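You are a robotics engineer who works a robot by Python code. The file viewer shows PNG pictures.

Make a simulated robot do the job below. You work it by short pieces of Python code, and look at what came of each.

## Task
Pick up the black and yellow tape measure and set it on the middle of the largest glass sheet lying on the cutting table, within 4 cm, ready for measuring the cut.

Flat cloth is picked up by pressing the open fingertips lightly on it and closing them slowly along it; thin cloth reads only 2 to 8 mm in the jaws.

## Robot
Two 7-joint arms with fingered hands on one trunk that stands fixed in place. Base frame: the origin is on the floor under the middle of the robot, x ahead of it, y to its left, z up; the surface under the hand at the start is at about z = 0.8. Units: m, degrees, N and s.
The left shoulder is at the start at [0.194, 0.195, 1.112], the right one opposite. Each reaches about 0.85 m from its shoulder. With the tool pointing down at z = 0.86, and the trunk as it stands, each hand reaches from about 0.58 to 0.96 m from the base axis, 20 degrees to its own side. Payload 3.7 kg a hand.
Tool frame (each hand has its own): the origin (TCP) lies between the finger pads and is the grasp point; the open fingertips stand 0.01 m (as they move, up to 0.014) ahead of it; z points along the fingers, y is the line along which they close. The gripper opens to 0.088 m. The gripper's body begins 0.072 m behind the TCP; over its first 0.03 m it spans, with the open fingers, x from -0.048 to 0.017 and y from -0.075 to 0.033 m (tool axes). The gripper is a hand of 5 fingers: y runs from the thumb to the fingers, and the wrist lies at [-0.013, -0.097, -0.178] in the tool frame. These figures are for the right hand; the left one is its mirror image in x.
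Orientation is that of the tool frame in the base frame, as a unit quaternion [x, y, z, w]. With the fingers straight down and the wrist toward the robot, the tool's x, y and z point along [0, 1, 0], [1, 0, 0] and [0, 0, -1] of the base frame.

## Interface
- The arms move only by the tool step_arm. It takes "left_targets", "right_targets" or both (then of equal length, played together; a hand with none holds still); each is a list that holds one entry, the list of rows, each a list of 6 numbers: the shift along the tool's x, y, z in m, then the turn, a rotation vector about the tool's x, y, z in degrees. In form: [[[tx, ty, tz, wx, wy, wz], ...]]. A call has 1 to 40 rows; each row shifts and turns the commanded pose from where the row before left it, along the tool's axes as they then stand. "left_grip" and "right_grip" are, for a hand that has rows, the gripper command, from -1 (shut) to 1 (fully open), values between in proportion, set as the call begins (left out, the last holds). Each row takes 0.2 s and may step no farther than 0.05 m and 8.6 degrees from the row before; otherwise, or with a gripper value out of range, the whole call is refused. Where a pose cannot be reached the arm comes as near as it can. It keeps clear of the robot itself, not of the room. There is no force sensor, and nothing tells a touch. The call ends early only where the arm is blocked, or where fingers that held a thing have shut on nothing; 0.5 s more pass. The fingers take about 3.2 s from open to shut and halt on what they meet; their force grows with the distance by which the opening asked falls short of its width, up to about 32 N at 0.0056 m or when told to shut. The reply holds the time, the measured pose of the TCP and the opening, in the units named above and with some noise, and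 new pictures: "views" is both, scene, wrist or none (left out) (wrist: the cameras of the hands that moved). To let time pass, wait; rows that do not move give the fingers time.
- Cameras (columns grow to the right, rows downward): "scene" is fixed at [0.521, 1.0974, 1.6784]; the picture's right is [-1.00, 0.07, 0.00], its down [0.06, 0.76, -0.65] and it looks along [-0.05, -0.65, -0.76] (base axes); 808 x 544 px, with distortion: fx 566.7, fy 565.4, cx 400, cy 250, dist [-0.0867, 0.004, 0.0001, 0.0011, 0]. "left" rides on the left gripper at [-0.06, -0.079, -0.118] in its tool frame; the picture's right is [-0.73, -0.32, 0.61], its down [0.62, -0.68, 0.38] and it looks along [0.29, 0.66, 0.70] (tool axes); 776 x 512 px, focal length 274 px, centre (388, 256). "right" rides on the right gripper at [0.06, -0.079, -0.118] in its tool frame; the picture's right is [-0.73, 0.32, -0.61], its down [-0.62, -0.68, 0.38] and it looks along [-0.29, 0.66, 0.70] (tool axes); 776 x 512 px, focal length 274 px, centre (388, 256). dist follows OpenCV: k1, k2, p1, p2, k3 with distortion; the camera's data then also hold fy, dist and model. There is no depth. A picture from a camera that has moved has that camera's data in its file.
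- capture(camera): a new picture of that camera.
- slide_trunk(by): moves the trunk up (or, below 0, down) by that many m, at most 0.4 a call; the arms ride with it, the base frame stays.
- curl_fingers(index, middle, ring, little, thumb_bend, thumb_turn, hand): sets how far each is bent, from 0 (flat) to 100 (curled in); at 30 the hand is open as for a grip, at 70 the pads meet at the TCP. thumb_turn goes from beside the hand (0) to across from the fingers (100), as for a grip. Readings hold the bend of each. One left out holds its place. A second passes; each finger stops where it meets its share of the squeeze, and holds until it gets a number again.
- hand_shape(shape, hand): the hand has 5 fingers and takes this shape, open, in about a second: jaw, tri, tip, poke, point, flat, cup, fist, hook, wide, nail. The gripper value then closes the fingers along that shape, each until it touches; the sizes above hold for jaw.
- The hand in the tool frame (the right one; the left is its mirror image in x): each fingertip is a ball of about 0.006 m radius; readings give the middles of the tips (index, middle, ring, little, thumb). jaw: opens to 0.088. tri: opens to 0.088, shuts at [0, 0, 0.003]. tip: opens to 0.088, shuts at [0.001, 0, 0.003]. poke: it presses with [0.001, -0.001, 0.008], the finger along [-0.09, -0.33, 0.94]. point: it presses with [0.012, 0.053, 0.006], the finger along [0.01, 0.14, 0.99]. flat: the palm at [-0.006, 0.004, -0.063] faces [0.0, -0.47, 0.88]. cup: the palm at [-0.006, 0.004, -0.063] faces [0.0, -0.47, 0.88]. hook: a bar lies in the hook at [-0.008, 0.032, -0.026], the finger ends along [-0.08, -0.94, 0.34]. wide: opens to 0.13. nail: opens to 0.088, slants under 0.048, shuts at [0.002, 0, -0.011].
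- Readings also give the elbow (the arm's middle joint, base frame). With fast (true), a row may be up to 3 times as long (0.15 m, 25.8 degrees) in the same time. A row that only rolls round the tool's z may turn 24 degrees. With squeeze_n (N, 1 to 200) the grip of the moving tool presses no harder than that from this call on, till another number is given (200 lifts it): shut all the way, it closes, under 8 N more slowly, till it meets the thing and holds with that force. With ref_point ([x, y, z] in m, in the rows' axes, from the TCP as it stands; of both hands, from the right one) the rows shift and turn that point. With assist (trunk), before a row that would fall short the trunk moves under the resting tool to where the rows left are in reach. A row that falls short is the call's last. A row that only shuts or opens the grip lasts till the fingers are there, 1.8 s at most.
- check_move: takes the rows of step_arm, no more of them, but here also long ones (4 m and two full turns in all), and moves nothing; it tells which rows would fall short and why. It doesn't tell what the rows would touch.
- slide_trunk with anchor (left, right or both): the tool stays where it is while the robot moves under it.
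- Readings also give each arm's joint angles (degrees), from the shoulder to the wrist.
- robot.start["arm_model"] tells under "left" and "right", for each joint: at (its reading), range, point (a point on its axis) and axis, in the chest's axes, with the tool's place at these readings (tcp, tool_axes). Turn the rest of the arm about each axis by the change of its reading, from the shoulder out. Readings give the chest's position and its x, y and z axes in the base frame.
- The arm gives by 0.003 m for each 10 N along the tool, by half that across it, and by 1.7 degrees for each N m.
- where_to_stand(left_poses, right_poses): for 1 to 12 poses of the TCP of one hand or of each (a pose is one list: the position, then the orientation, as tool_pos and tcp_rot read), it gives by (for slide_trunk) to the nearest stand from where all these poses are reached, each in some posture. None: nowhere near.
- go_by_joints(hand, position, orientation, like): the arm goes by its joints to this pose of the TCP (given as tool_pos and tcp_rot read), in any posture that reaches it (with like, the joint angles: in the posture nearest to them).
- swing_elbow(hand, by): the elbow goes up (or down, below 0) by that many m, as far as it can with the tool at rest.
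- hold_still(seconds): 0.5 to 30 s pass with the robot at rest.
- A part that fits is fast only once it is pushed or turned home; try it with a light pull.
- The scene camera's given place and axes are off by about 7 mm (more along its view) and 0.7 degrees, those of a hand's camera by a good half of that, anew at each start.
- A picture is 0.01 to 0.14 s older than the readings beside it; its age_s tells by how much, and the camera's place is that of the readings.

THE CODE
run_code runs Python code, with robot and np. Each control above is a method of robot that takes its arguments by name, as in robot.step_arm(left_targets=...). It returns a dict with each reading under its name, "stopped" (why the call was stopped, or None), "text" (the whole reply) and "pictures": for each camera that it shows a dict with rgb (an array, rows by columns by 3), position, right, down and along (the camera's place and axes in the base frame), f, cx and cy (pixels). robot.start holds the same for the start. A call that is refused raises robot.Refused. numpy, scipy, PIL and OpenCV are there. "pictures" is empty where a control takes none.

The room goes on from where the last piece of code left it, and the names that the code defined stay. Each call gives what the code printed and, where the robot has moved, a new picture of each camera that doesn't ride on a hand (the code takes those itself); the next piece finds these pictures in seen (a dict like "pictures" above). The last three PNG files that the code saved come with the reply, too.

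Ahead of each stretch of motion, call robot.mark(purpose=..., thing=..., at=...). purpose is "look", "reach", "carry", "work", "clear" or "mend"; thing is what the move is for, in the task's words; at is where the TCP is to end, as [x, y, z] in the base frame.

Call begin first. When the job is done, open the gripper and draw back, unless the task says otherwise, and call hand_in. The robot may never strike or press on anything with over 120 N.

Request:
begin()

```text
The code runs in /workdir/runs/start0.
time_s: 0.0
left_tool_pos: [0.3507, 0.4832, 1.0624]
left_tcp_rot: [0.707, 0.707, -0.001, 0.0]
left_gripper_width: 0.0875
left_shape: jaw
left_bend: [30.0, 30.0, 30.0, 30.0, 30.0, 97.0]
left_fingertips: [[-0.0056, 0.049, 0.0018], [0.0089, 0.05, 0.0032], [0.0229, 0.0499, 0.0001], [0.0369, 0.048, -0.0159], [0.0003, -0.0502, 0.0007]]
left_joint angles: [-3.4, 54.6, 93.5, 128.8, 93.5, -113.1, 3.8]
left_elbow: [0.099, 0.4828, 0.9727]
right_tool_pos: [0.5436, 0.0924, 1.0212]
right_tcp_rot: [0.708, 0.707, 0.001, 0.0]
right_gripper_width: 0.0878
right_shape: jaw
right_bend: [30.0, 30.0, 30.0, 30.0, 30.0, 97.0]
right_fingertips: [[0.0043, 0.049, 0.0026], [-0.0087, 0.0499, 0.0029], [-0.0225, 0.0498, -0.0001], [-0.0354, 0.0478, -0.0166], [-0.0004, -0.0502, 0.0008]]
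right_joint angles: [118.6, 7.3, -73.8, 118.1, -120.6, 114.5, -81.5]
right_elbow: [0.5261, -0.2097, 1.1158]
trunk travel left (down, up): [-0.137, 0.278]
chest position: [0.1766, -0.0003, 1.1213]
chest axes: [[0.8731, 0.0003, -0.4875], [-0.0004, 1.0, 0.0], [0.4875, 0.0002, 0.8731]]
at 0 s; pictures: scene
```

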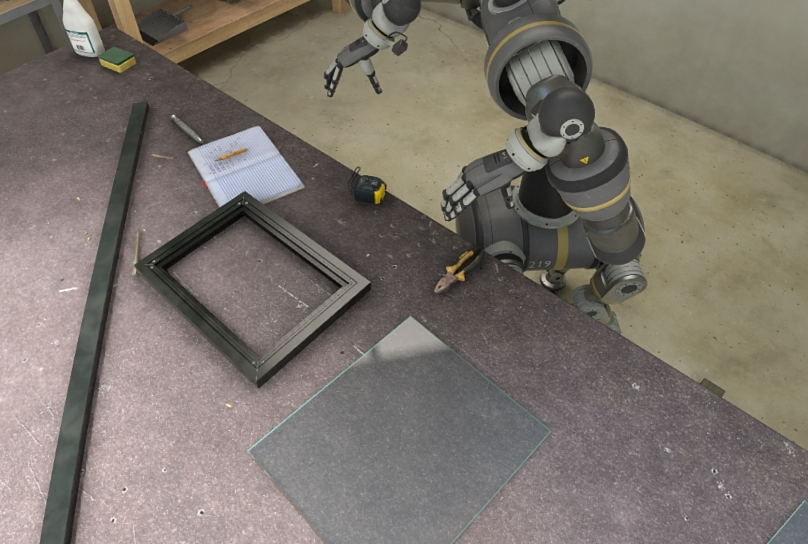

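```python
from PIL import Image
import cv2
print(robot.start.keys())
print(robot.start['arm_model'])
P={}
for c in ['scene','left','right']:
    r=robot.capture(camera=c)
    p=r['pictures'][c]; P[c]=p
    print(c,{k:v for k,v in p.items() if k!='rgb'})
    Image.fromarray(p['rgb']).resize((p['rgb'].shape[1]*2,p['rgb'].shape[0]*2),Image.LANCZOS).save(c+'.png')
```

```text
dict_keys(['stopped', 'text', 'time_s', 'left_tool_pos', 'left_tcp_rot', 'left_gripper_width', 'left_shape', 'left_bend', 'left_fingertips', 'left_joint angles', 'left_elbow', 'right_tool_pos', 'right_tcp_rot', 'right_gripper_width', 'right_shape', 'right_bend', 'right_fingertips', 'right_joint angles', 'right_elbow', 'trunk travel left (down, up)', 'chest position', 'chest axes', 'pictures', 'arm_model'])
{'left': {'at': [-3.42, 54.64, 93.46, 128.78, 93.47, -113.06, 3.78], 'range': [[-66.0, 170.0], [-23.0, 147.0], [-147.0, 147.0], [2.0, 144.0], [-164.0, 164.0], [-115.0, 115.0], [-172.0, 172.0]], 'point': [[0.02, 0.125, 0.0], [0.02, 0.195, 0.0], [0.0166, 0.2764, -0.0577], [0.0082, 0.4837, -0.1678], [0.0084, 0.5077, -0.0678], [0.011, 0.4951, 0.1407], [0.0613, 0.4951, 0.1184]], 'axis': [[0.0, -1.0, 0.0], [0.9982, 0.0, -0.0596], [0.0345, -0.8155, 0.5777], [0.9993, 0.035, -0.0103], [-0.0124, 0.0605, -0.9981], [-0.0263, -0.9978, -0.0602], [-0.9148, -0.0003, 0.4039]], 'slides': [False, False, False, False, False, False, False], 'tcp': [0.1822, 0.4825, 0.0326], 'tool_axes': [[-0.0004, 1.0, -0.0001], [0.8731, 0.0004, 0.4875], [0.4875, 0.0001, -0.8731]]}, 'right': {'at': [118.64, 7.29, -73.76, 118.06, -120.63, 114.47, -81.52], 'range': [[-66.0, 170.0], [-23.0, 147.0], [-147.0, 147.0], [2.0, 144.0], [-164.0, 164.0], [-115.0, 115.0], [-172.0, 172.0]], 'point': [[0.02, -0.125, 0.0], [0.02, -0.195, 0.0], [0.1069, -0.2077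, 0.0475], [0.3089, -0.2087, 0.1674], [0.289, -0.1101, 0.1886], [0.1984, 0.0779, 0.1979], [0.2487, 0.0779, 0.1757]], 'axis': [[0.0, -1.0, 0.0], [0.4794, 0.0, -0.8776], [0.8705, -0.127, 0.4755], [-0.4914, -0.2775, 0.8256], [-0.4334, 0.9001, 0.0445], [-0.3996, -0.1477, -0.9047], [0.9147, 0.0003, -0.4041]], 'slides': [False, False, False, False, False, False, False], 'tcp': [0.3697, 0.0906, 0.0899], 'tool_axes': [[-0.0003, 1.0, 0.0], [0.8732, 0.0003, 0.4873], [0.4873, 0.0001, -0.8732]]}}
scene {'position': array([0.521 , 1.0974, 1.6784]), 'right': array([-0.9973,  0.0728,  0.    ]), 'down': array([ 0.0551,  0.7553, -0.6531]), 'along': array([-0.0475, -0.6513, -0.7573]), 'f': 566.7, 'cx': 400.0, 'cy': 250.0, 'fy': 565.4, 'dist': array([-0.0867,  0.004 ,  0.0001,  0.0011,  0.    ]), 'model': 'radial', 'age_s': 0.051}
left {'position': array([0.272 , 0.4218, 1.1807]), 'right': array([-0.3227, -0.7264, -0.6068]), 'down': array([-0.682 ,  0.6229, -0.3831]), 'along': array([ 0.6563,  0.2903, -0.6965]), 'f': 273.5, 'cx': 388.0, 'cy': 256.0, 'age_s': 0.05}
right {'position': array([0.4624, 0.1513, 1.1383]), 'right': array([ 0.3227, -0.726 ,  0.6073]), 'down': array([-0.6808, -0.6237, -0.384 ]), 'along': array([ 0.6576, -0.2896, -0.6956]), 'f': 273.5, 'cx': 388.0, 'cy': 256.0, 'age_s': 0.031}
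at 0 s; pictures: scene.png, left.png, right.png
```

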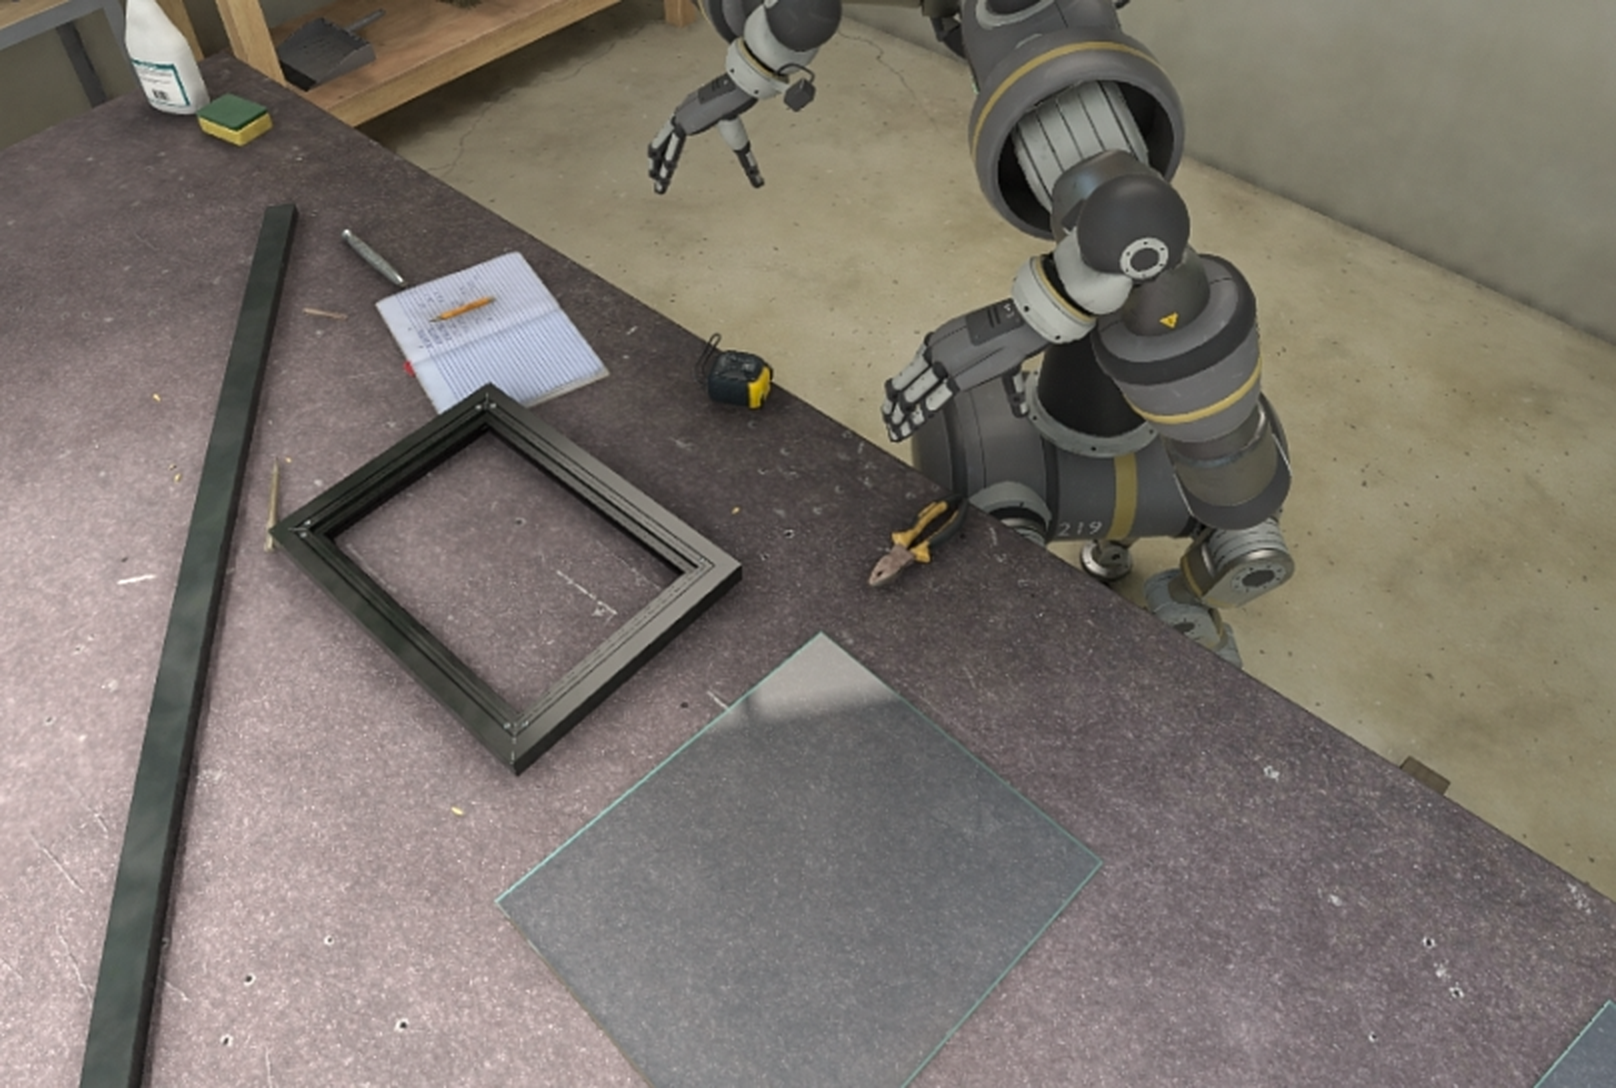

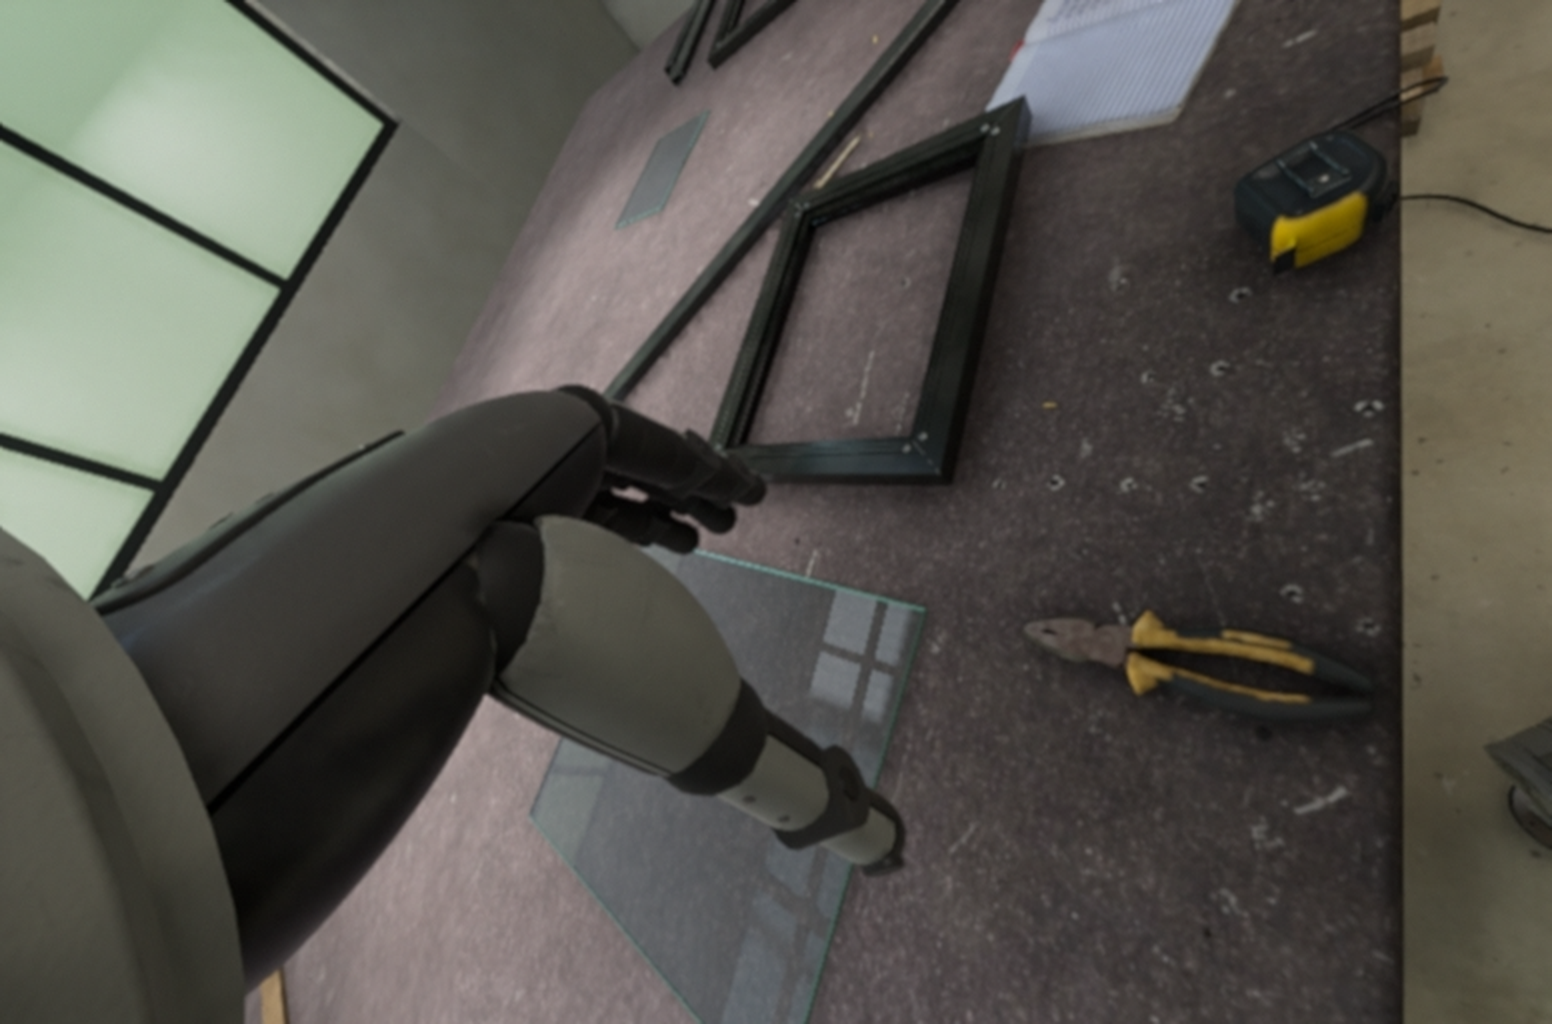

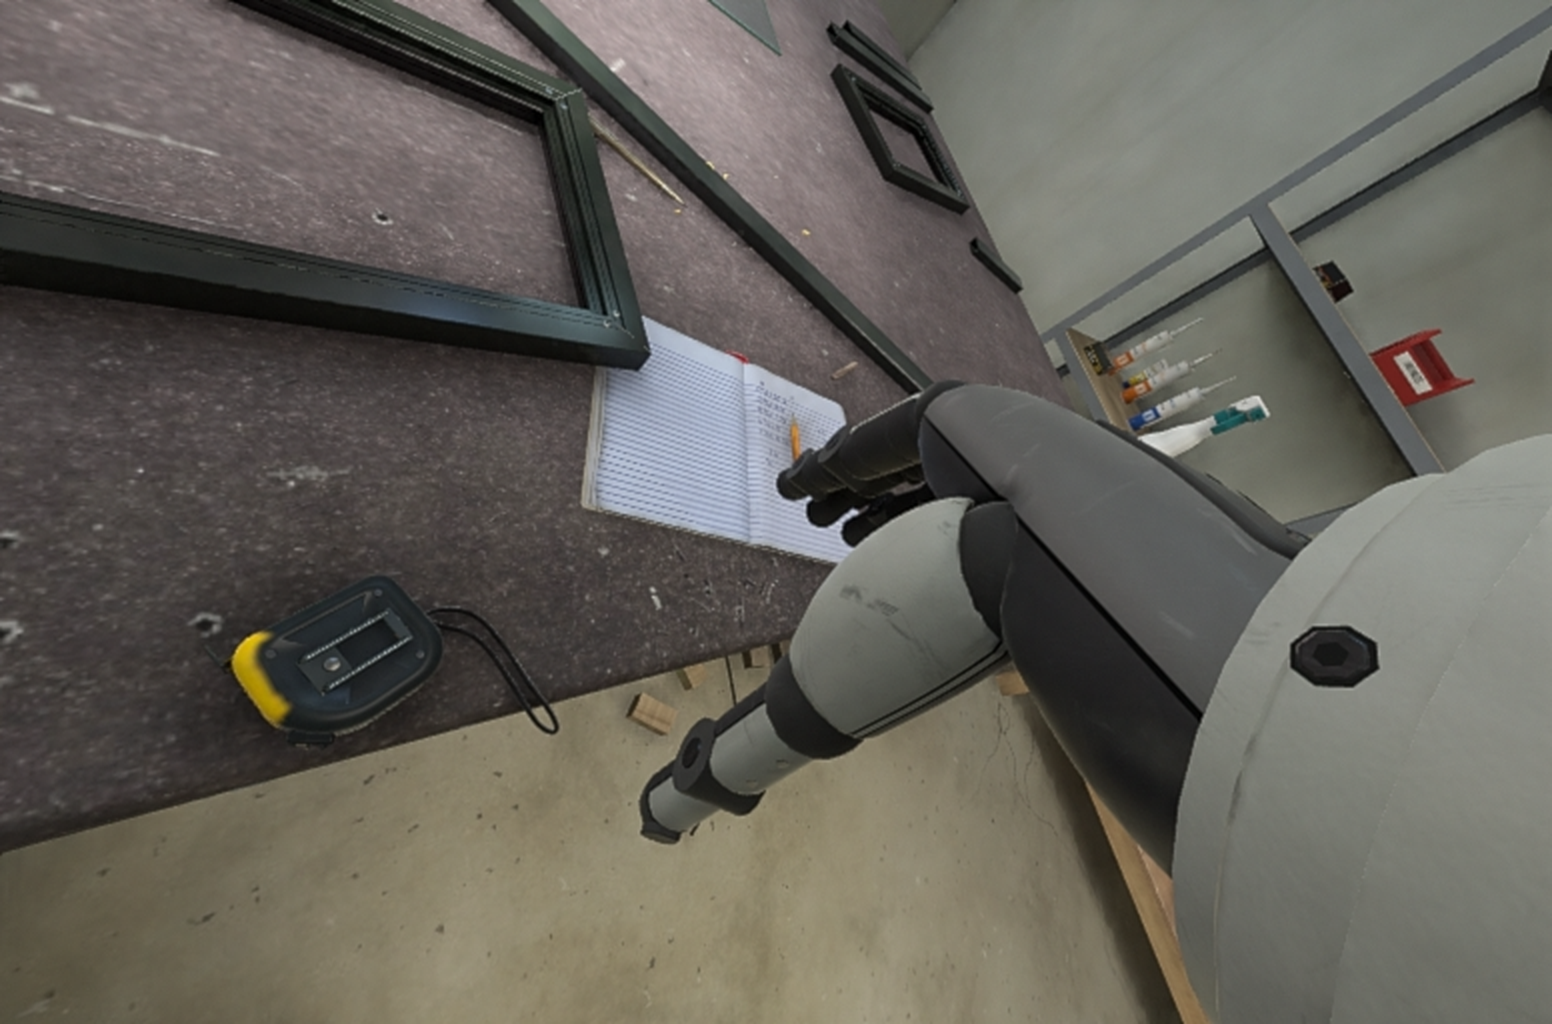

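```python
def ray(p,u,v):
    fy=p.get('fy',p['f'])
    if 'dist' in p:
        K=np.array([[p['f'],0,p['cx']],[0,fy,p['cy']],[0,0,1]])
        x,y=cv2.undistortPoints(np.array([[[u,v]]],float),K,np.array(p['dist'])).ravel()
    else: x,y=(u-p['cx'])/p['f'],(v-p['cy'])/fy
    d=x*np.array(p['right'])+y*np.array(p['down'])+np.array(p['along'])
    return np.array(p['position']),d/np.linalg.norm(d)
def onz(p,u,v,z):
    o,d=ray(p,u,v); return o+d*(z-o[2])/d[2]
def tri(obs):
    A=np.zeros((3,3));b=np.zeros(3);R=[]
    for p,u,v in obs:
        o,d=ray(p,u,v);M=np.eye(3)-np.outer(d,d);A+=M;b+=M@o;R.append((o,M))
    x=np.linalg.solve(A,b)
    return x.round(4),[round(float(np.linalg.norm(M@(x-o))),4) for o,M in R]
def proj(p,X):
    X=np.atleast_2d(X)-np.array(p['position'])
    zc=X@np.array(p['along']);x=X@np.array(p['right'])/zc;y=X@np.array(p['down'])/zc
    if 'dist' in p:
        k1,k2,p1,p2,k3=p['dist'];r2=x*x+y*y;f=1+k1*r2+k2*r2**2+k3*r2**3
        x,y=x*f+2*p1*x*y+p2*(r2+2*x*x),y*f+p1*(r2+2*y*y)+2*p2*x*y
    uv=np.stack([p['cx']+p['f']*x,p['cy']+p.get('fy',p['f'])*y],-1)
    uv[zc<0.01]=-1000
    return uv
S,L,Rr=P['scene'],P['left'],P['right']
h=lambda u,v:(u/2-.25,v/2-.25)
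print('glass corner',tri([(S,*h(821,632)),(L,*h(925,608))]))
print('glass corner2',tri([(S,*h(497,902)),(L,*h(530,817))]))
print('hole',tri([(S,*h(519,521)),(L,*h(906,283)),(Rr,*h(382,217))]))
print('notebook',tri([(S,*h(608,374)),(L,*h(1176,120)),(Rr,*h(585,508))]))
print('frame c',tri([(S,*h(490,383)),(L,*h(1025,98)),(Rr,*h(650,350))]))
for z in [0.8]:
    print([onz(S,*h(*q),z).round(3) for q in [(821,632),(497,902),(1103,861),(650,1086),(905,1086),(1610,1001),(1541,1086)]])
    print([onz(L,*h(*q),z).round(3) for q in [(925,608),(530,817),(700,1022),(806,1022),(709,112),(617,228),(660,213),(660,139)]])
def ortho(p,x0,x1,y0,y1,z,res):
    xs=np.arange(x1,x0,-res);ys=np.arange(y1,y0,-res)
    Y,X=np.meshgrid(ys,xs)
    uv=proj(p,np.stack([X.ravel(),Y.ravel(),np.full(X.size,z)],-1)).astype(np.float32)
    return cv2.remap(p['rgb'],uv[:,0].reshape(X.shape),uv[:,1].reshape(X.shape),cv2.INTER_CUBIC)
Image.fromarray(np.hstack([ortho(p,-0.5,2.3,-0.8,1.9,0.8,0.004) for p in (S,L,Rr)])).save('o.png')
def crop(p,u,v,r,s=8):
    return np.array(Image.fromarray(p['rgb']).crop((u-r,v-r,u+r,v+r)).resize((640,640),Image.BICUBIC))
Image.fromarray(np.hstack([crop(S,368,188,32),crop(L,660,95,80),crop(Rr,190,330,100)])).save('c.png')
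```

```text
glass corner (array([0.4579, 0.5045, 0.7985]), [0.0008, 0.0008])
glass corner2 (array([0.5806, 0.8375, 0.9284]), [0.1245, 0.1245])
hole (array([0.748 , 0.3506, 0.8069]), [0.0044, 0.0073, 0.0053])
notebook (array([0.6663, 0.1349, 0.805 ]), [0.0059, 0.0098, 0.0054])
frame c (array([0.7912, 0.1728, 0.8355]), [0.005, 0.0091, 0.0052])
[array([0.459, 0.505, 0.8  ]), array([0.737, 0.745, 0.8  ]), array([0.249, 0.746, 0.8  ]), array([0.615, 0.891, 0.8  ]), array([0.432, 0.904, 0.8  ]), array([-0.124,  0.901,  0.8  ]), array([-0.039,  0.954,  0.8  ])]
[array([0.456, 0.505, 0.8  ]), array([0.525, 0.999, 0.8  ]), array([0.298, 0.804, 0.8  ]), array([0.273, 0.713, 0.8  ]), array([1.606, 0.337, 0.8  ]), array([1.585, 0.634, 0.8  ]), array([1.442, 0.532, 0.8  ]), array([1.755, 0.446, 0.8  ])]
at 0 s; pictures: c.png
```

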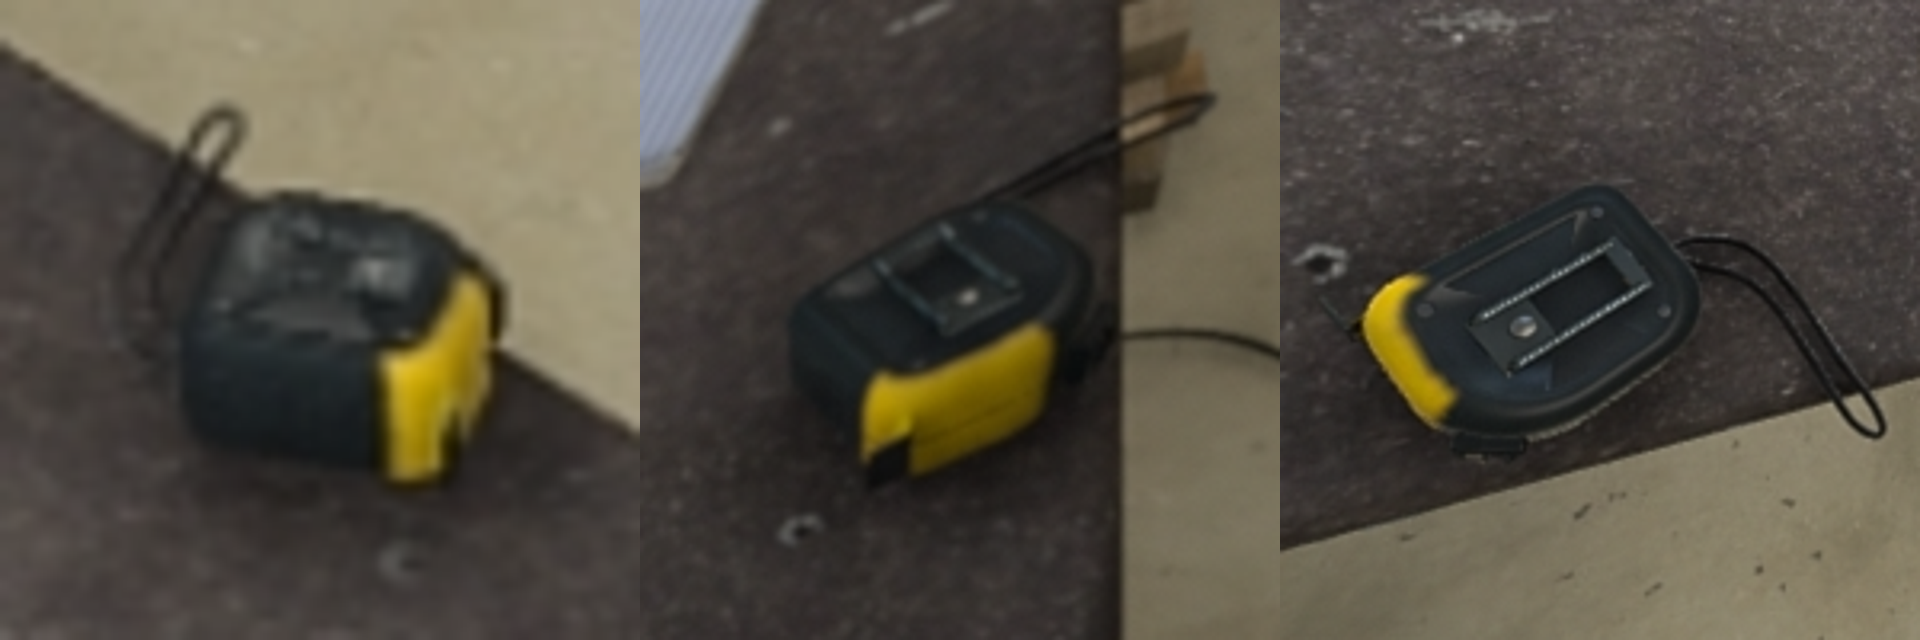

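View /workdir/runs/start0/o.png

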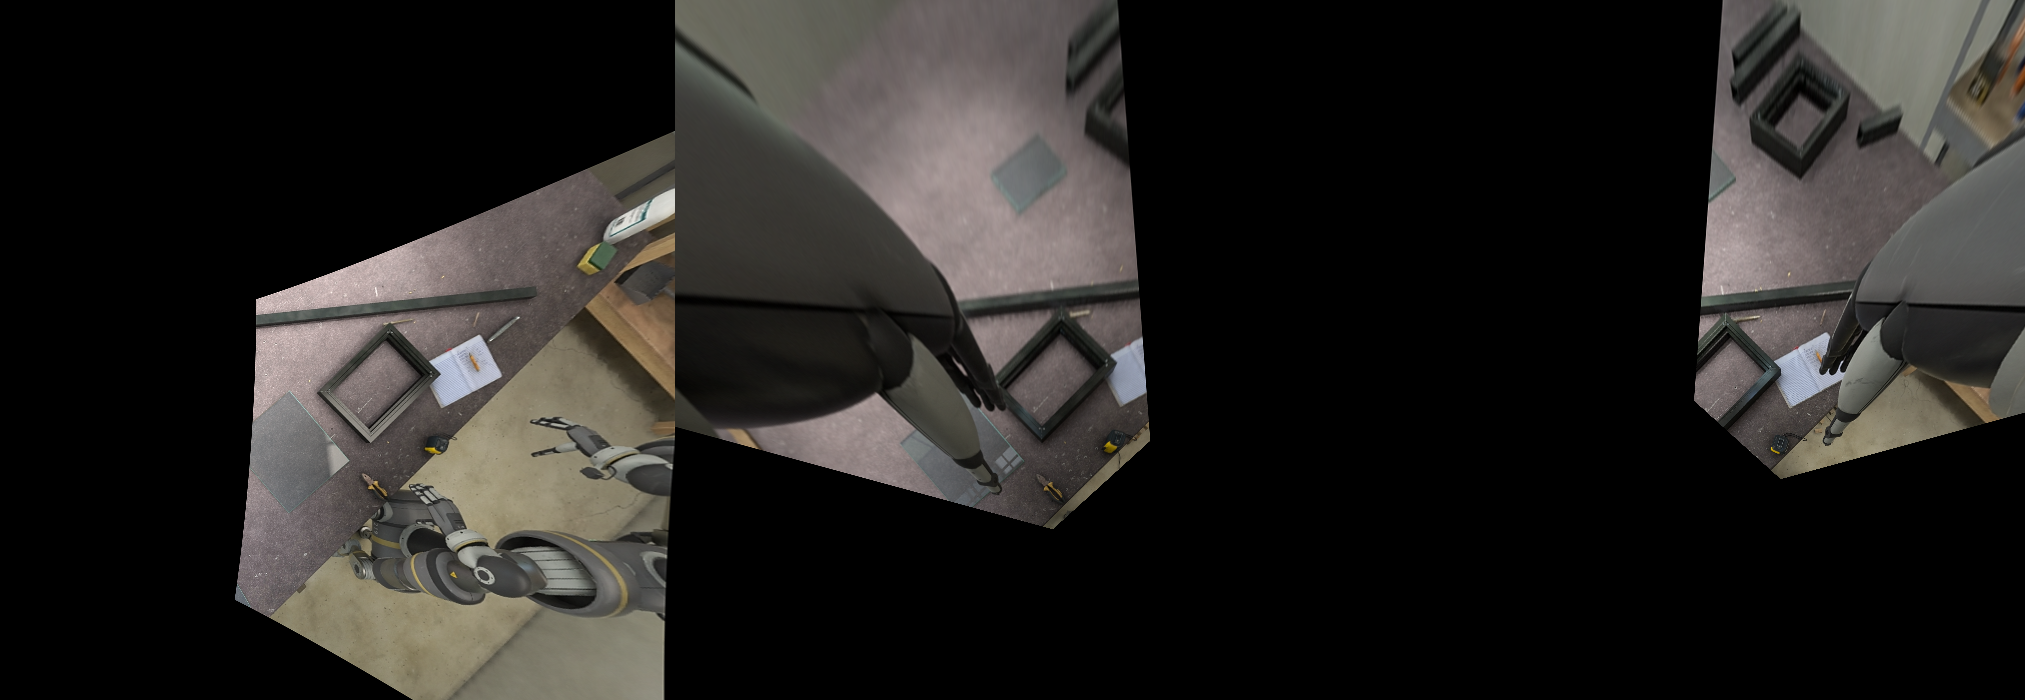

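```python
def avg(c,n=6):
    ps=[robot.capture(camera=c)['pictures'][c] for i in range(n)]
    p=dict(ps[0]);p['rgb']=np.mean([q['rgb'] for q in ps],0).astype(np.uint8)
    for k in ['position','right','down','along']: p[k]=np.mean([q[k] for q in ps],0)
    return p
S,L,Rr=avg('scene'),avg('left'),avg('right')
cs=lambda u,v:(336+u/10-.5,156+v/10-.5)
cl=lambda u,v:(580+(u-640)/4-.5,15+v/4-.5)
cr=lambda u,v:(90+(u-1280)/3.2-.5,230+v/3.2-.5)
print('screw',tri([(L,*cl(966,297)),(Rr,*cr(1522,326))]),tri([(S,*cs(372,272)),(L,*cl(966,297)),(Rr,*cr(1522,326))]))
print('hole',tri([(L,*cl(802,529)),(Rr,*cr(1323,262))]),tri([(S,*cs(408,562)),(L,*cl(802,529)),(Rr,*cr(1323,262))]))
print('loop',tri([(L,*cl(1213,97)),(Rr,*cr(1879,434))]),tri([(S,*cs(230,107)),(L,*cl(1213,97)),(Rr,*cr(1879,434))]))
def gam(a,g=0.6): return (255*(a/255.)**g).astype(np.uint8)
def grid(im,x0,x1,y0,y1,res,st=0.02):
    im=im.copy()
    for x in np.arange(np.ceil(x0/st)*st,x1,st):
        r=int(round((x1-x)/res));cv2.line(im,(0,r),(12,r),(255,0,0),1);cv2.putText(im,'%.2f'%x,(14,r+4),0,0.4,(255,255,0),1)
        for y in np.arange(np.ceil(y0/st)*st,y1,st):
            cv2.circle(im,(int(round((y1-y)/res)),r),1,(255,0,0),-1)
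    for y in np.arange(np.ceil(y0/st)*st,y1,st):
        c=int(round((y1-y)/res));cv2.putText(im,'%.2f'%y,(c-14,12),0,0.4,(255,255,0),1)
    return im
b=(0.45,0.61,0.10,0.26)
Image.fromarray(np.hstack([grid(gam(ortho(p,*b,0.833,0.00025)),*b,0.00025) for p in (S,L,Rr)])).save('o1.png')
b=(0.36,0.84,0.06,0.54)
Image.fromarray(np.hstack([grid(gam(ortho(p,*b,0.80,0.00075)),*b,0.00075,0.05) for p in (S,L,Rr)])).save('o2.png')
```

```text
screw (array([0.5033, 0.177 , 0.858 ]), [0.0045, 0.0045]) (array([0.5095, 0.1761, 0.8451]), [0.0067, 0.0096, 0.0046])
hole (array([0.5005, 0.2265, 0.8181]), [0.0042, 0.0042]) (array([0.5059, 0.2272, 0.8056]), [0.0058, 0.0087, 0.0046])
loop (array([0.5313, 0.0781, 0.8214]), [0.0056, 0.0056]) (array([0.5399, 0.0718, 0.8041]), [0.0066, 0.0107, 0.0053])
at 0 s; pictures: o1.png, o2.png
```

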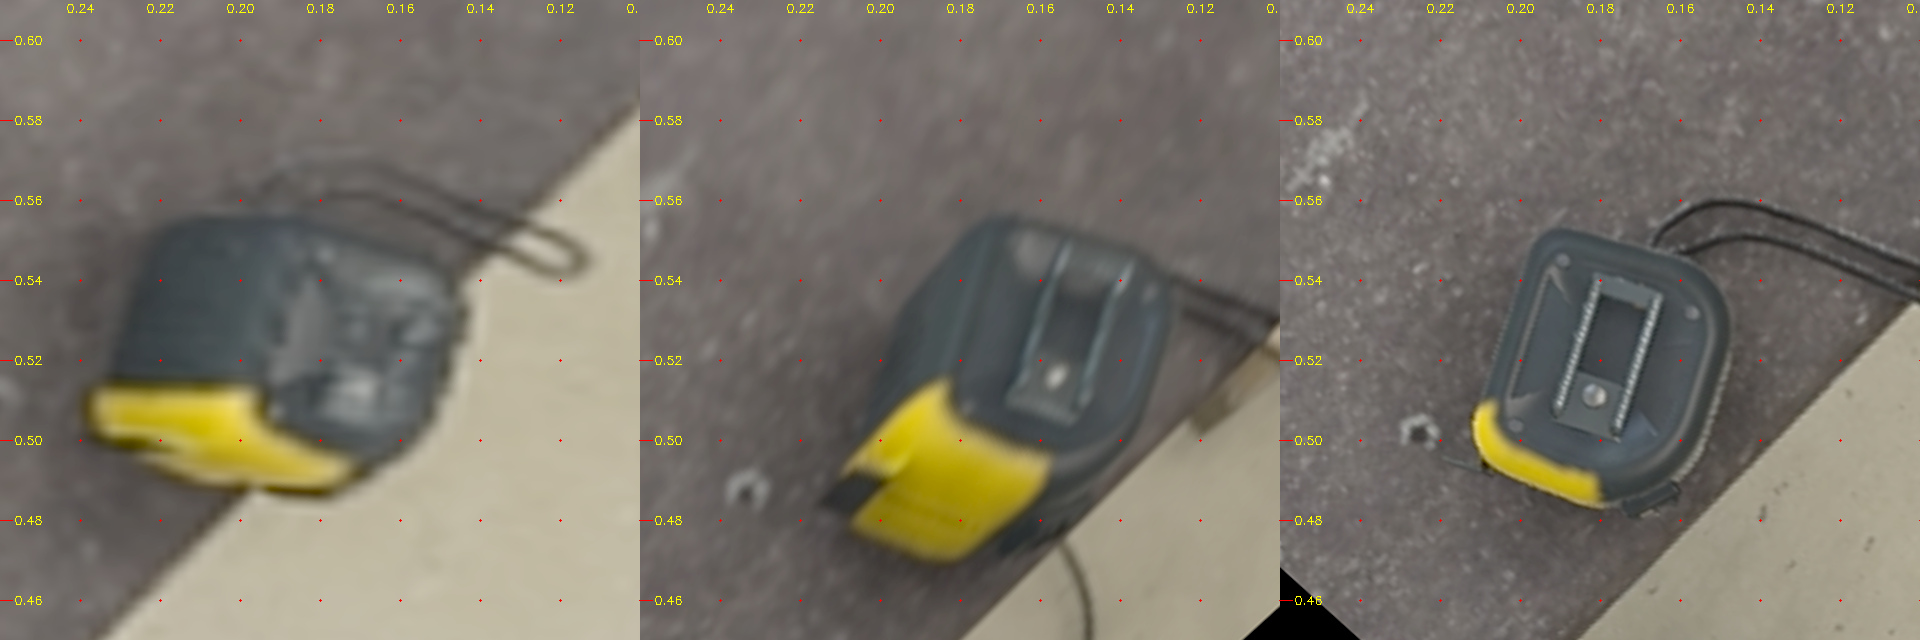

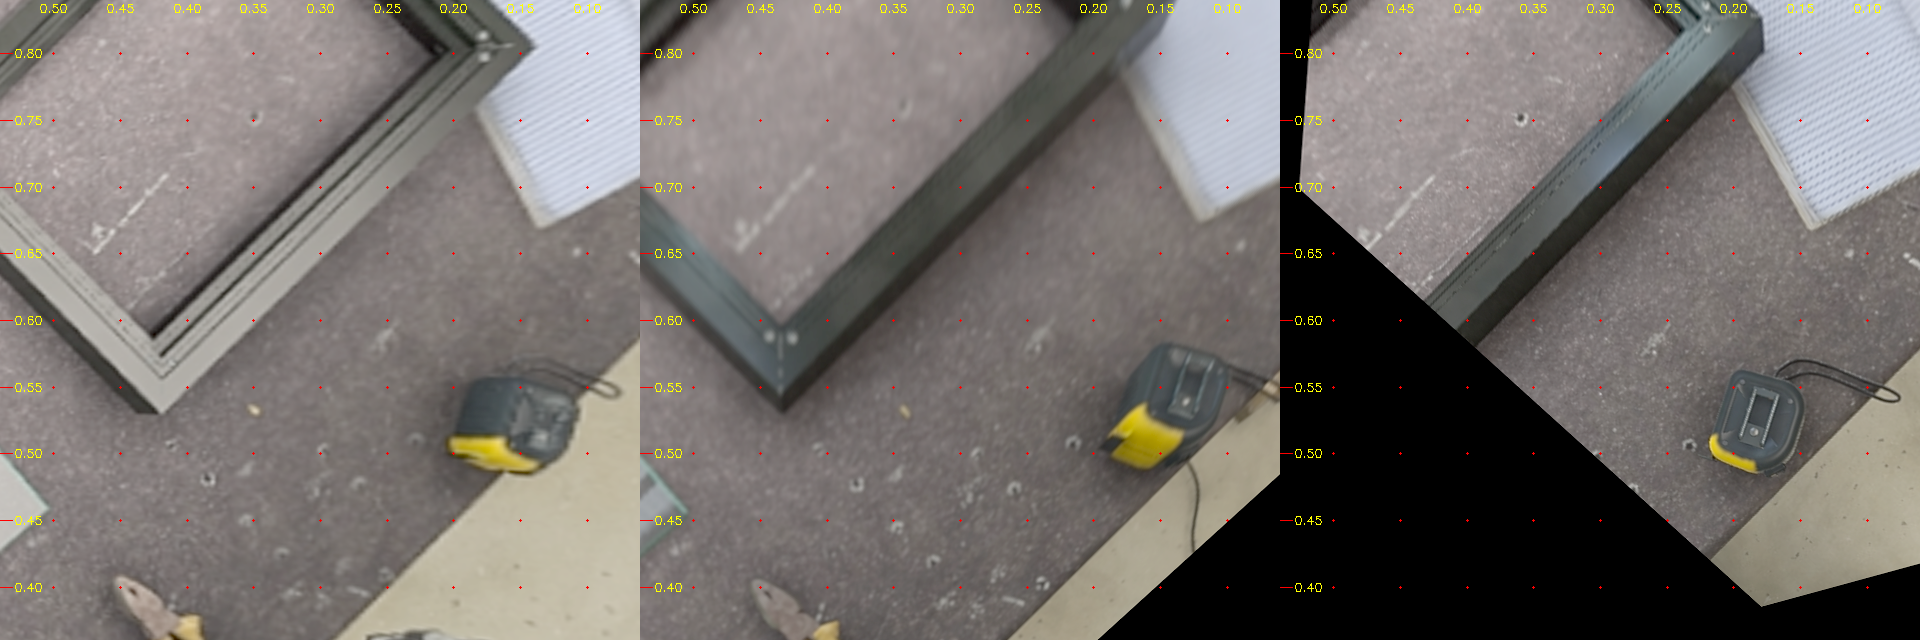

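```python
from scipy.spatial.transform import Rotation as Rot, Slerp
from scipy.optimize import least_squares
def Rh(deg):
    a=np.radians(deg);y=np.array([np.cos(a),np.sin(a),0]);z=np.array([0,0,-1.]);return Rot.from_matrix(np.stack([np.cross(y,z),y,z],1))
def rows_from(p,R,poses):
    rows=[];p=np.array(p,float)
    for q,Q in poses:
        rows.append([*map(float,R.inv().apply(np.array(q)-p)),*map(float,(R.inv()*Q).as_rotvec(degrees=True))]);p=np.array(q,float);R=Q
    return rows
st=robot.start
p0=np.array(st['left_tool_pos']);R0=Rot.from_quat(st['left_tcp_rot'])
for hd,hd2 in [(-106,-45),(-16,40),(74,74)]:
    poses=[((0.515,0.181,0.90),Rh(hd)),((0.515,0.181,0.82),Rh(hd)),((0.515,0.181,0.92),Rh(hd)),((0.493,0.747,0.92),Rh(hd2)),((0.493,0.747,0.825),Rh(hd2))]
    print(hd,robot.check_move(left_targets=[rows_from(p0,R0,poses)])['text'])
# fingertips overlay
ims=[]
for p,hand,c,r in [(S,'right',(352,80),45),(S,'left',(478,195),45),(L,'left',(400,330),125),(Rr,'right',(376,330),125)]:
    T=Rot.from_quat(st[hand+'_tcp_rot']).apply(st[hand+'_fingertips'])+st[hand+'_tool_pos']
    im=gam(crop(p,*c,r),0.7).copy();s=320/r
    for X,uv in zip(T,proj(p,T)):
        q=((uv+0.5-np.array(c)+r)*s).round().astype(int)
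        cv2.circle(im,tuple(map(int,q)),int(0.006/((X-p['position'])@p['along'])*p['f']*s),(255,0,0),1)
    ims.append(im)
Image.fromarray(np.vstack([np.hstack(ims[:2]),np.hstack(ims[2:])])).save('tips.png')
```

```text
-106 left hand would fall short: row 4, 5 (row 4: joint 5 at its end (1 is at the shoulder); short by 0.041 m and 4.0 degrees; no clear posture reaches the last pose from here; it does with the tool turned by [30.0, 0.0, 0.0] degrees about the base axes; with assist the robot looks for a place from which the rows are in reach)
left fingertips at the last pose, as now bent (base frame): [[0.525, 0.709, 0.823], [0.535, 0.718, 0.822], [0.545, 0.728, 0.825], [0.553, 0.738, 0.841], [0.458, 0.782, 0.824]]
-16 left hand would fall short: row 1, 2, 3, 4 (row 1: joint 4 at its end (1 is at the shoulder); short by 0.263 m and 11.0 degrees; another posture of the arm reaches the last pose; with assist the robot looks for a place from which the rows are in reach)
left fingertips at the last pose, as now bent (base frame): [[0.534, 0.774, 0.823], [0.526, 0.786, 0.822], [0.517, 0.796, 0.825], [0.507, 0.805, 0.841], [0.455, 0.715, 0.824]]
74 left hand would fall short: row 1, 2, 3, 4 (row 1: joint 4 at its end (1 is at the shoulder); short by 0.308 m and 60.0 degrees; another posture of the arm reaches the last pose; with assist the robot looks for a place from which the rows are in reach)
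left fingertips at the last pose, as now bent (base frame): [[0.512, 0.792, 0.823], [0.499, 0.797, 0.822], [0.485, 0.801, 0.825], [0.472, 0.803, 0.841], [0.48, 0.699, 0.824]]
at 0 s; pictures: scene, tips.png
```

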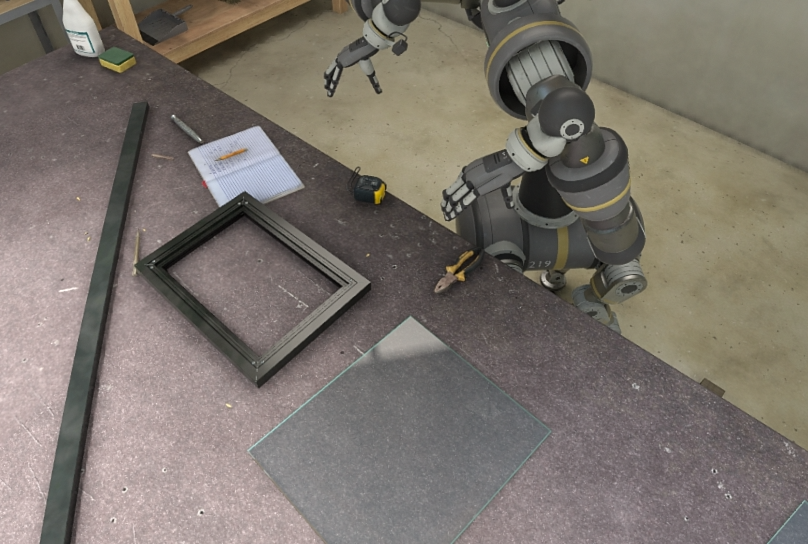

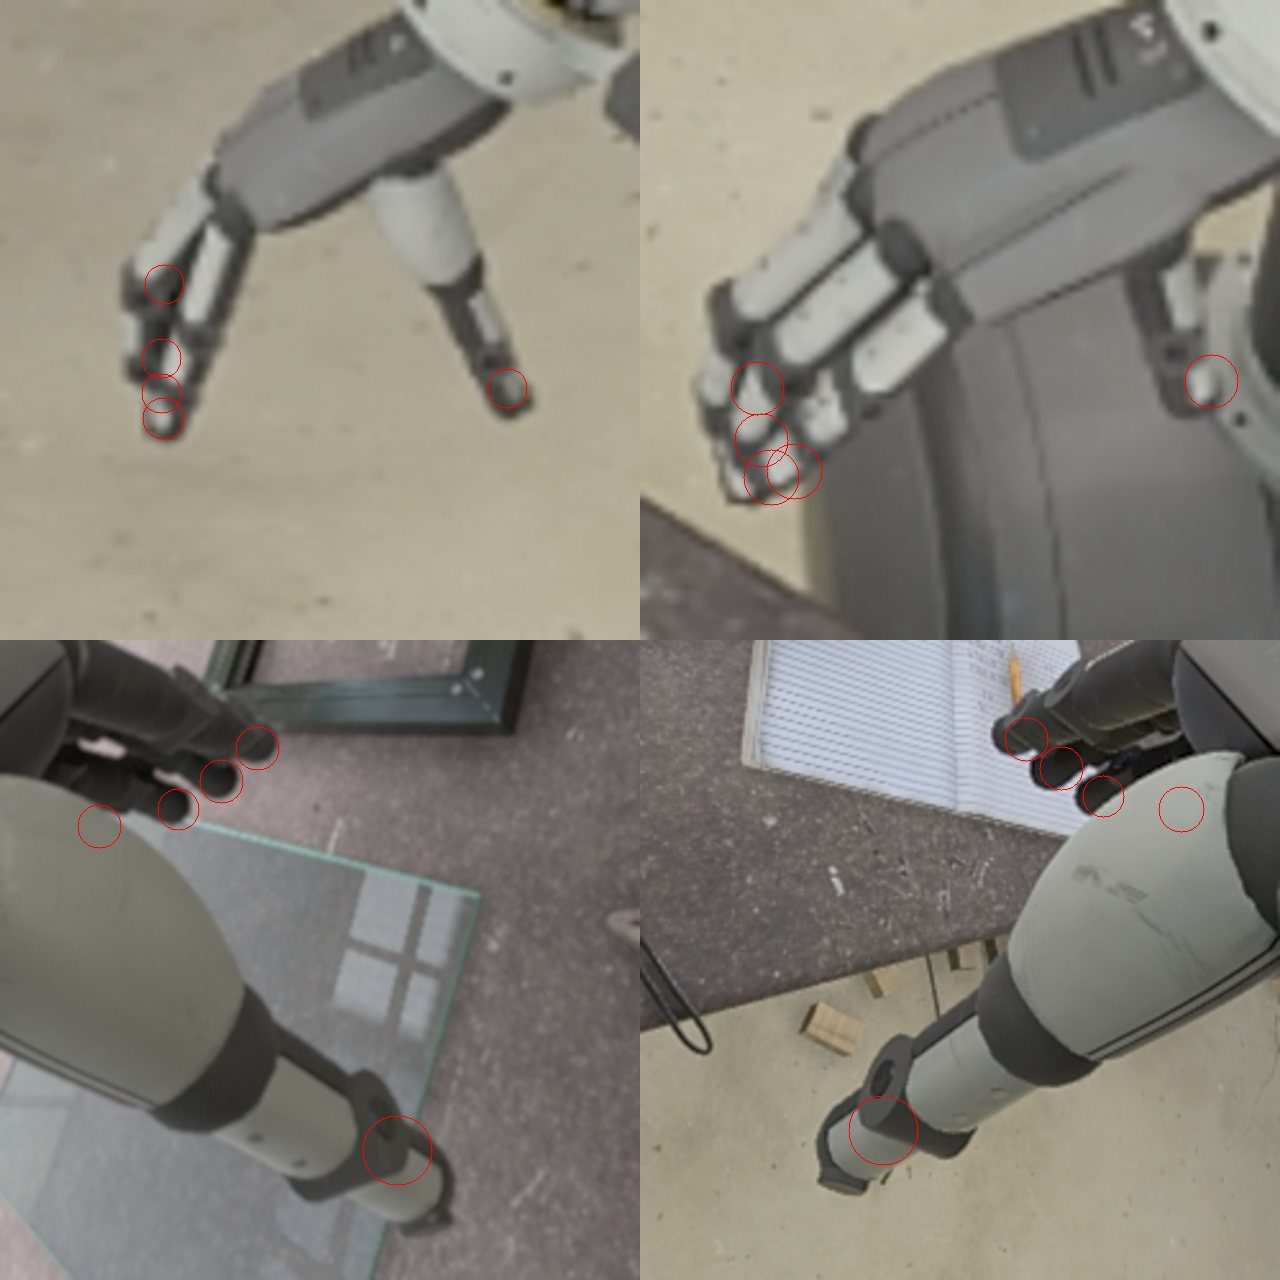

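```python
# marks on the table top, picked in the ortho pictures (z=0.8) of scene / left / right
def o2w(u,v,k): return np.array([0.84-v*0.00075,0.54-(u-640*k)*0.00075,0.8])
marks=[[(257,118),(906,104),(1521,118)],[(416,439),(1073,442),(1689,444)],[(254,409),(905,411),None],[(208,479),(856,484),None],[(358,484),(1014,489),None],
[(324,451),(976,453),None],[(247,520),(897,527),None],[(577,251),(1241,245),None],[(166,176),(812,168),(1433,178)],[(385,340),(1035,339),(1656,338)],[(173,444),(818,444),None]]
cams=[S,L,Rr]
obs=[[None if m is None else proj(cams[k],o2w(*m,k))[0] for k,m in enumerate(M)] for M in marks]
obs.append([np.array(h(683,705)),np.array(h(797,540)),None])
obs.append([np.array(h(156,398)),np.array(h(875,39)),np.array(h(806,232))])
def adj(p,d):
    q=dict(p);Rm=Rot.from_rotvec(d[3:]);q['position']=p['position']+d[:3]
    for k in['right','down','along']:q[k]=Rm.apply(p[k])
    return q
TL=Rot.from_quat(st['left_tcp_rot']).apply(st['left_fingertips'])+st['left_tool_pos']
TR=Rot.from_quat(st['right_tcp_rot']).apply(st['right_fingertips'])+st['right_tool_pos']
def un(c,r,q): return np.array(q)*r/320+np.array(c)-r-.5
tips=[(0,TR[0],un((352,80),45,(165,420)),1.5),(0,TR[4],un((352,80),45,(510,395)),1.5),(0,TL[4],un((478,195),45,(1192-640,388)),2),(0,TL[2],un((478,195),45,(750-640,477)),2),
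(1,TL[0],un((400,330),125,(255,742-640)),2),(1,TL[1],un((400,330),125,(217,777-640)),2),(1,TL[2],un((400,330),125,(171,803-640)),2),
(2,TR[0],un((376,330),125,(1013-640,735-640)),2),(2,TR[1],un((376,330),125,(1052-640,769-640)),2),(2,TR[2],un((376,330),125,(1097-640,795-640)),2)]
def res(x):
    cs_=[adj(cams[k],x[6*k:6*k+6]) for k in range(3)];z=x[18];r=[]
    for i,M in enumerate(obs):
        X=np.array([x[19+2*i],x[20+2*i],z])
        for k,m in enumerate(M):
            if m is not None:r+=list((proj(cs_[k],X)[0]-m)/0.6)
    for k,X,m,s in tips:r+=list((proj(cs_[k],X)[0]-m)/s)
    for k,(a,b_) in enumerate([(0.006,0.6),(0.003,0.35),(0.003,0.35)]):
        r+=list(x[6*k:6*k+3]/a)+list(x[6*k+3:6*k+6]/np.radians(b_))
    r.append((z-0.8)/0.01)
    return np.array(r)
x0=np.r_[np.zeros(18),0.8,np.concatenate([onz(S,*M[0],0.8)[:2] for M in obs])]
so=least_squares(res,x0,x_scale=0.01);x=so.x
print('z',x[18],np.sqrt(np.linalg.inv(so.jac.T@so.jac)[18,18]),so.cost,len(so.fun))
for k in range(3):print(x[6*k:6*k+3].round(4),np.degrees(x[6*k+3:6*k+6]).round(2))
Sa,La,Ra=[adj(cams[k],x[6*k:6*k+6]) for k in range(3)];ZT=x[18];XB=x
print('screw',tri([(Sa,*cs(372,272)),(La,*cl(966,297)),(Ra,*cr(1522,326))]))
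print('small screw',tri([(La,*cl(917,362)),(Ra,*cr(1425,311))]),tri([(La,*cl(1033,215)),(Ra,*cr(1665,311))]))
G=[onz(Sa,*h(821,632),ZT+.004),onz(Sa,*h(497,902),ZT+.004),onz(La,*h(530,817),ZT+.004),onz(Sa,*h(1103,861),ZT+.004)]
print(np.round(G,4),np.mean(G,0),(G[1]+G[3])/2,onz(La,*h(925,608),ZT+.004))
b=(0.45,0.61,0.10,0.26)
Image.fromarray(np.hstack([grid(gam(ortho(p,*b,ZT+0.03,0.00025)),*b,0.00025) for p in (Sa,La,Ra)])).save('o1.png')
AM=st['arm_model']['left'];CP=np.array(st['chest position']);CA=np.array(st['chest axes']).T
def fk(q):
    Rm=np.eye(3);t=np.zeros(3);pts=[]
    for i in range(7):
        pt=np.array(AM['point'][i]);pts.append(CP+CA@(Rm@pt+t))
        Ri=Rot.from_rotvec(np.array(AM['axis'][i])*np.radians(q[i]-AM['at'][i])).as_matrix()
        t=t+Rm@(pt-Ri@pt);Rm=Rm@Ri
    return CP+CA@(Rm@np.array(AM['tcp'])+t),Rot.from_matrix(CA@Rm@np.array(AM['tool_axes']).T),np.array(pts)
rg=np.array(AM['range'])
def ik(p,R,q0):
    f=lambda q:np.r_[(fk(q)[0]-p)*1000,(fk(q)[1]*R.inv()).as_rotvec(degrees=True)*3,(q-q0)*0.02]
    s=least_squares(f,np.clip(q0,rg[:,0]+.01,rg[:,1]-.01),bounds=(rg[:,0],rg[:,1]));return s.x,np.linalg.norm(s.fun[:6])
print(fk(AM['at'])[0],fk(AM['at'])[2].round(3))
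q=np.array(AM['at']);way=[(*p0,0),(0.515,0.181,0.90,-106),(0.515,0.181,0.82,-106),(0.515,0.181,0.92,-106),(0.493,0.747,0.92,20),(0.493,0.747,0.825,20)]
for a,b_ in zip(way,way[1:]):
    for t in np.linspace(0,1,7)[1:]:
        w=np.array(a)*(1-t)+np.array(b_)*t;q,e=ik(w[:3],Rh(w[3]),q)
        if t in(0.5,1):print(w.round(3),q.round(),round(e,1),fk(q)[2][3].round(2))
```

```text
z 0.8038720568242469 0.001974121501048023 26.836289722722434 101
[-0.0041  0.0051  0.0016] [-0.2   0.37  0.43]
[ 0.0061  0.0019 -0.0065] [0.36 0.28 0.51]
[ 0.0012 -0.0021  0.0013] [-0.14  0.32 -0.  ]
screw (array([0.51  , 0.1778, 0.843 ]), [0.0011, 0.0008, 0.0009])
small screw (array([0.5022, 0.197 , 0.8432]), [0.0004, 0.0004]) (array([0.525 , 0.1512, 0.8406]), [0.0056, 0.0056])
[[0.4536 0.509  0.8079]
 [0.7286 0.7516 0.8079]
 [0.516  0.987  0.8079]
 [0.2432 0.7475 0.8079]] [0.48536129 0.74876667 0.80787206] [0.48592224 0.74953286 0.80787206] [0.45295374 0.5071312  0.80787206]
[0.35137832 0.48226118 1.06094056] [[0.194 0.125 1.112]
 [0.194 0.195 1.112]
 [0.163 0.276 1.063]
 [0.102 0.483 0.971]
 [0.151 0.507 1.058]
 [0.255 0.495 1.239]
 [0.288 0.495 1.195]]
[  0.433   0.332   0.981 -53.   ] [ -1.  62.  58. 136. 106. -90. -22.] 0.0 [0.14 0.5  0.99]
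[   0.515    0.181    0.9   -106.   ] [-32. 117.  49. 121. 131. -53. -72.] 0.0 [0.35 0.48 1.18]
[   0.515    0.181    0.86  -106.   ] [-37. 118.  47. 119. 129. -49. -75.] 0.0 [0.36 0.48 1.16]
[   0.515    0.181    0.82  -106.   ] [-43. 120.  46. 117. 127. -44. -78.] 0.0 [0.38 0.47 1.15]
[   0.515    0.181    0.87  -106.   ] [-36. 118.  47. 120. 129. -50. -74.] 0.0 [0.36 0.48 1.17]
[   0.515    0.181    0.92  -106.   ] [-29. 116.  50. 121. 132. -56. -71.] 0.0 [0.35 0.48 1.18]
[  0.504   0.464   0.92  -43.   ] [-26.  72.  62. 108. 107. -71. -43.] 0.0 [0.14 0.52 1.05]
[ 0.493  0.747  0.92  20.   ] [-27.  78.  65.  66.  91. -59. -17.] 0.0 [0.16 0.53 1.08]
[ 0.493  0.747  0.872 20.   ] [-27.  78.  56.  65.  96. -51. -20.] 0.0 [0.16 0.53 1.07]
[ 0.493  0.747  0.825 20.   ] [-26.  79.  45.  62. 104. -42. -24.] 0.0 [0.17 0.53 1.07]
at 0 s; pictures: o1.png
```

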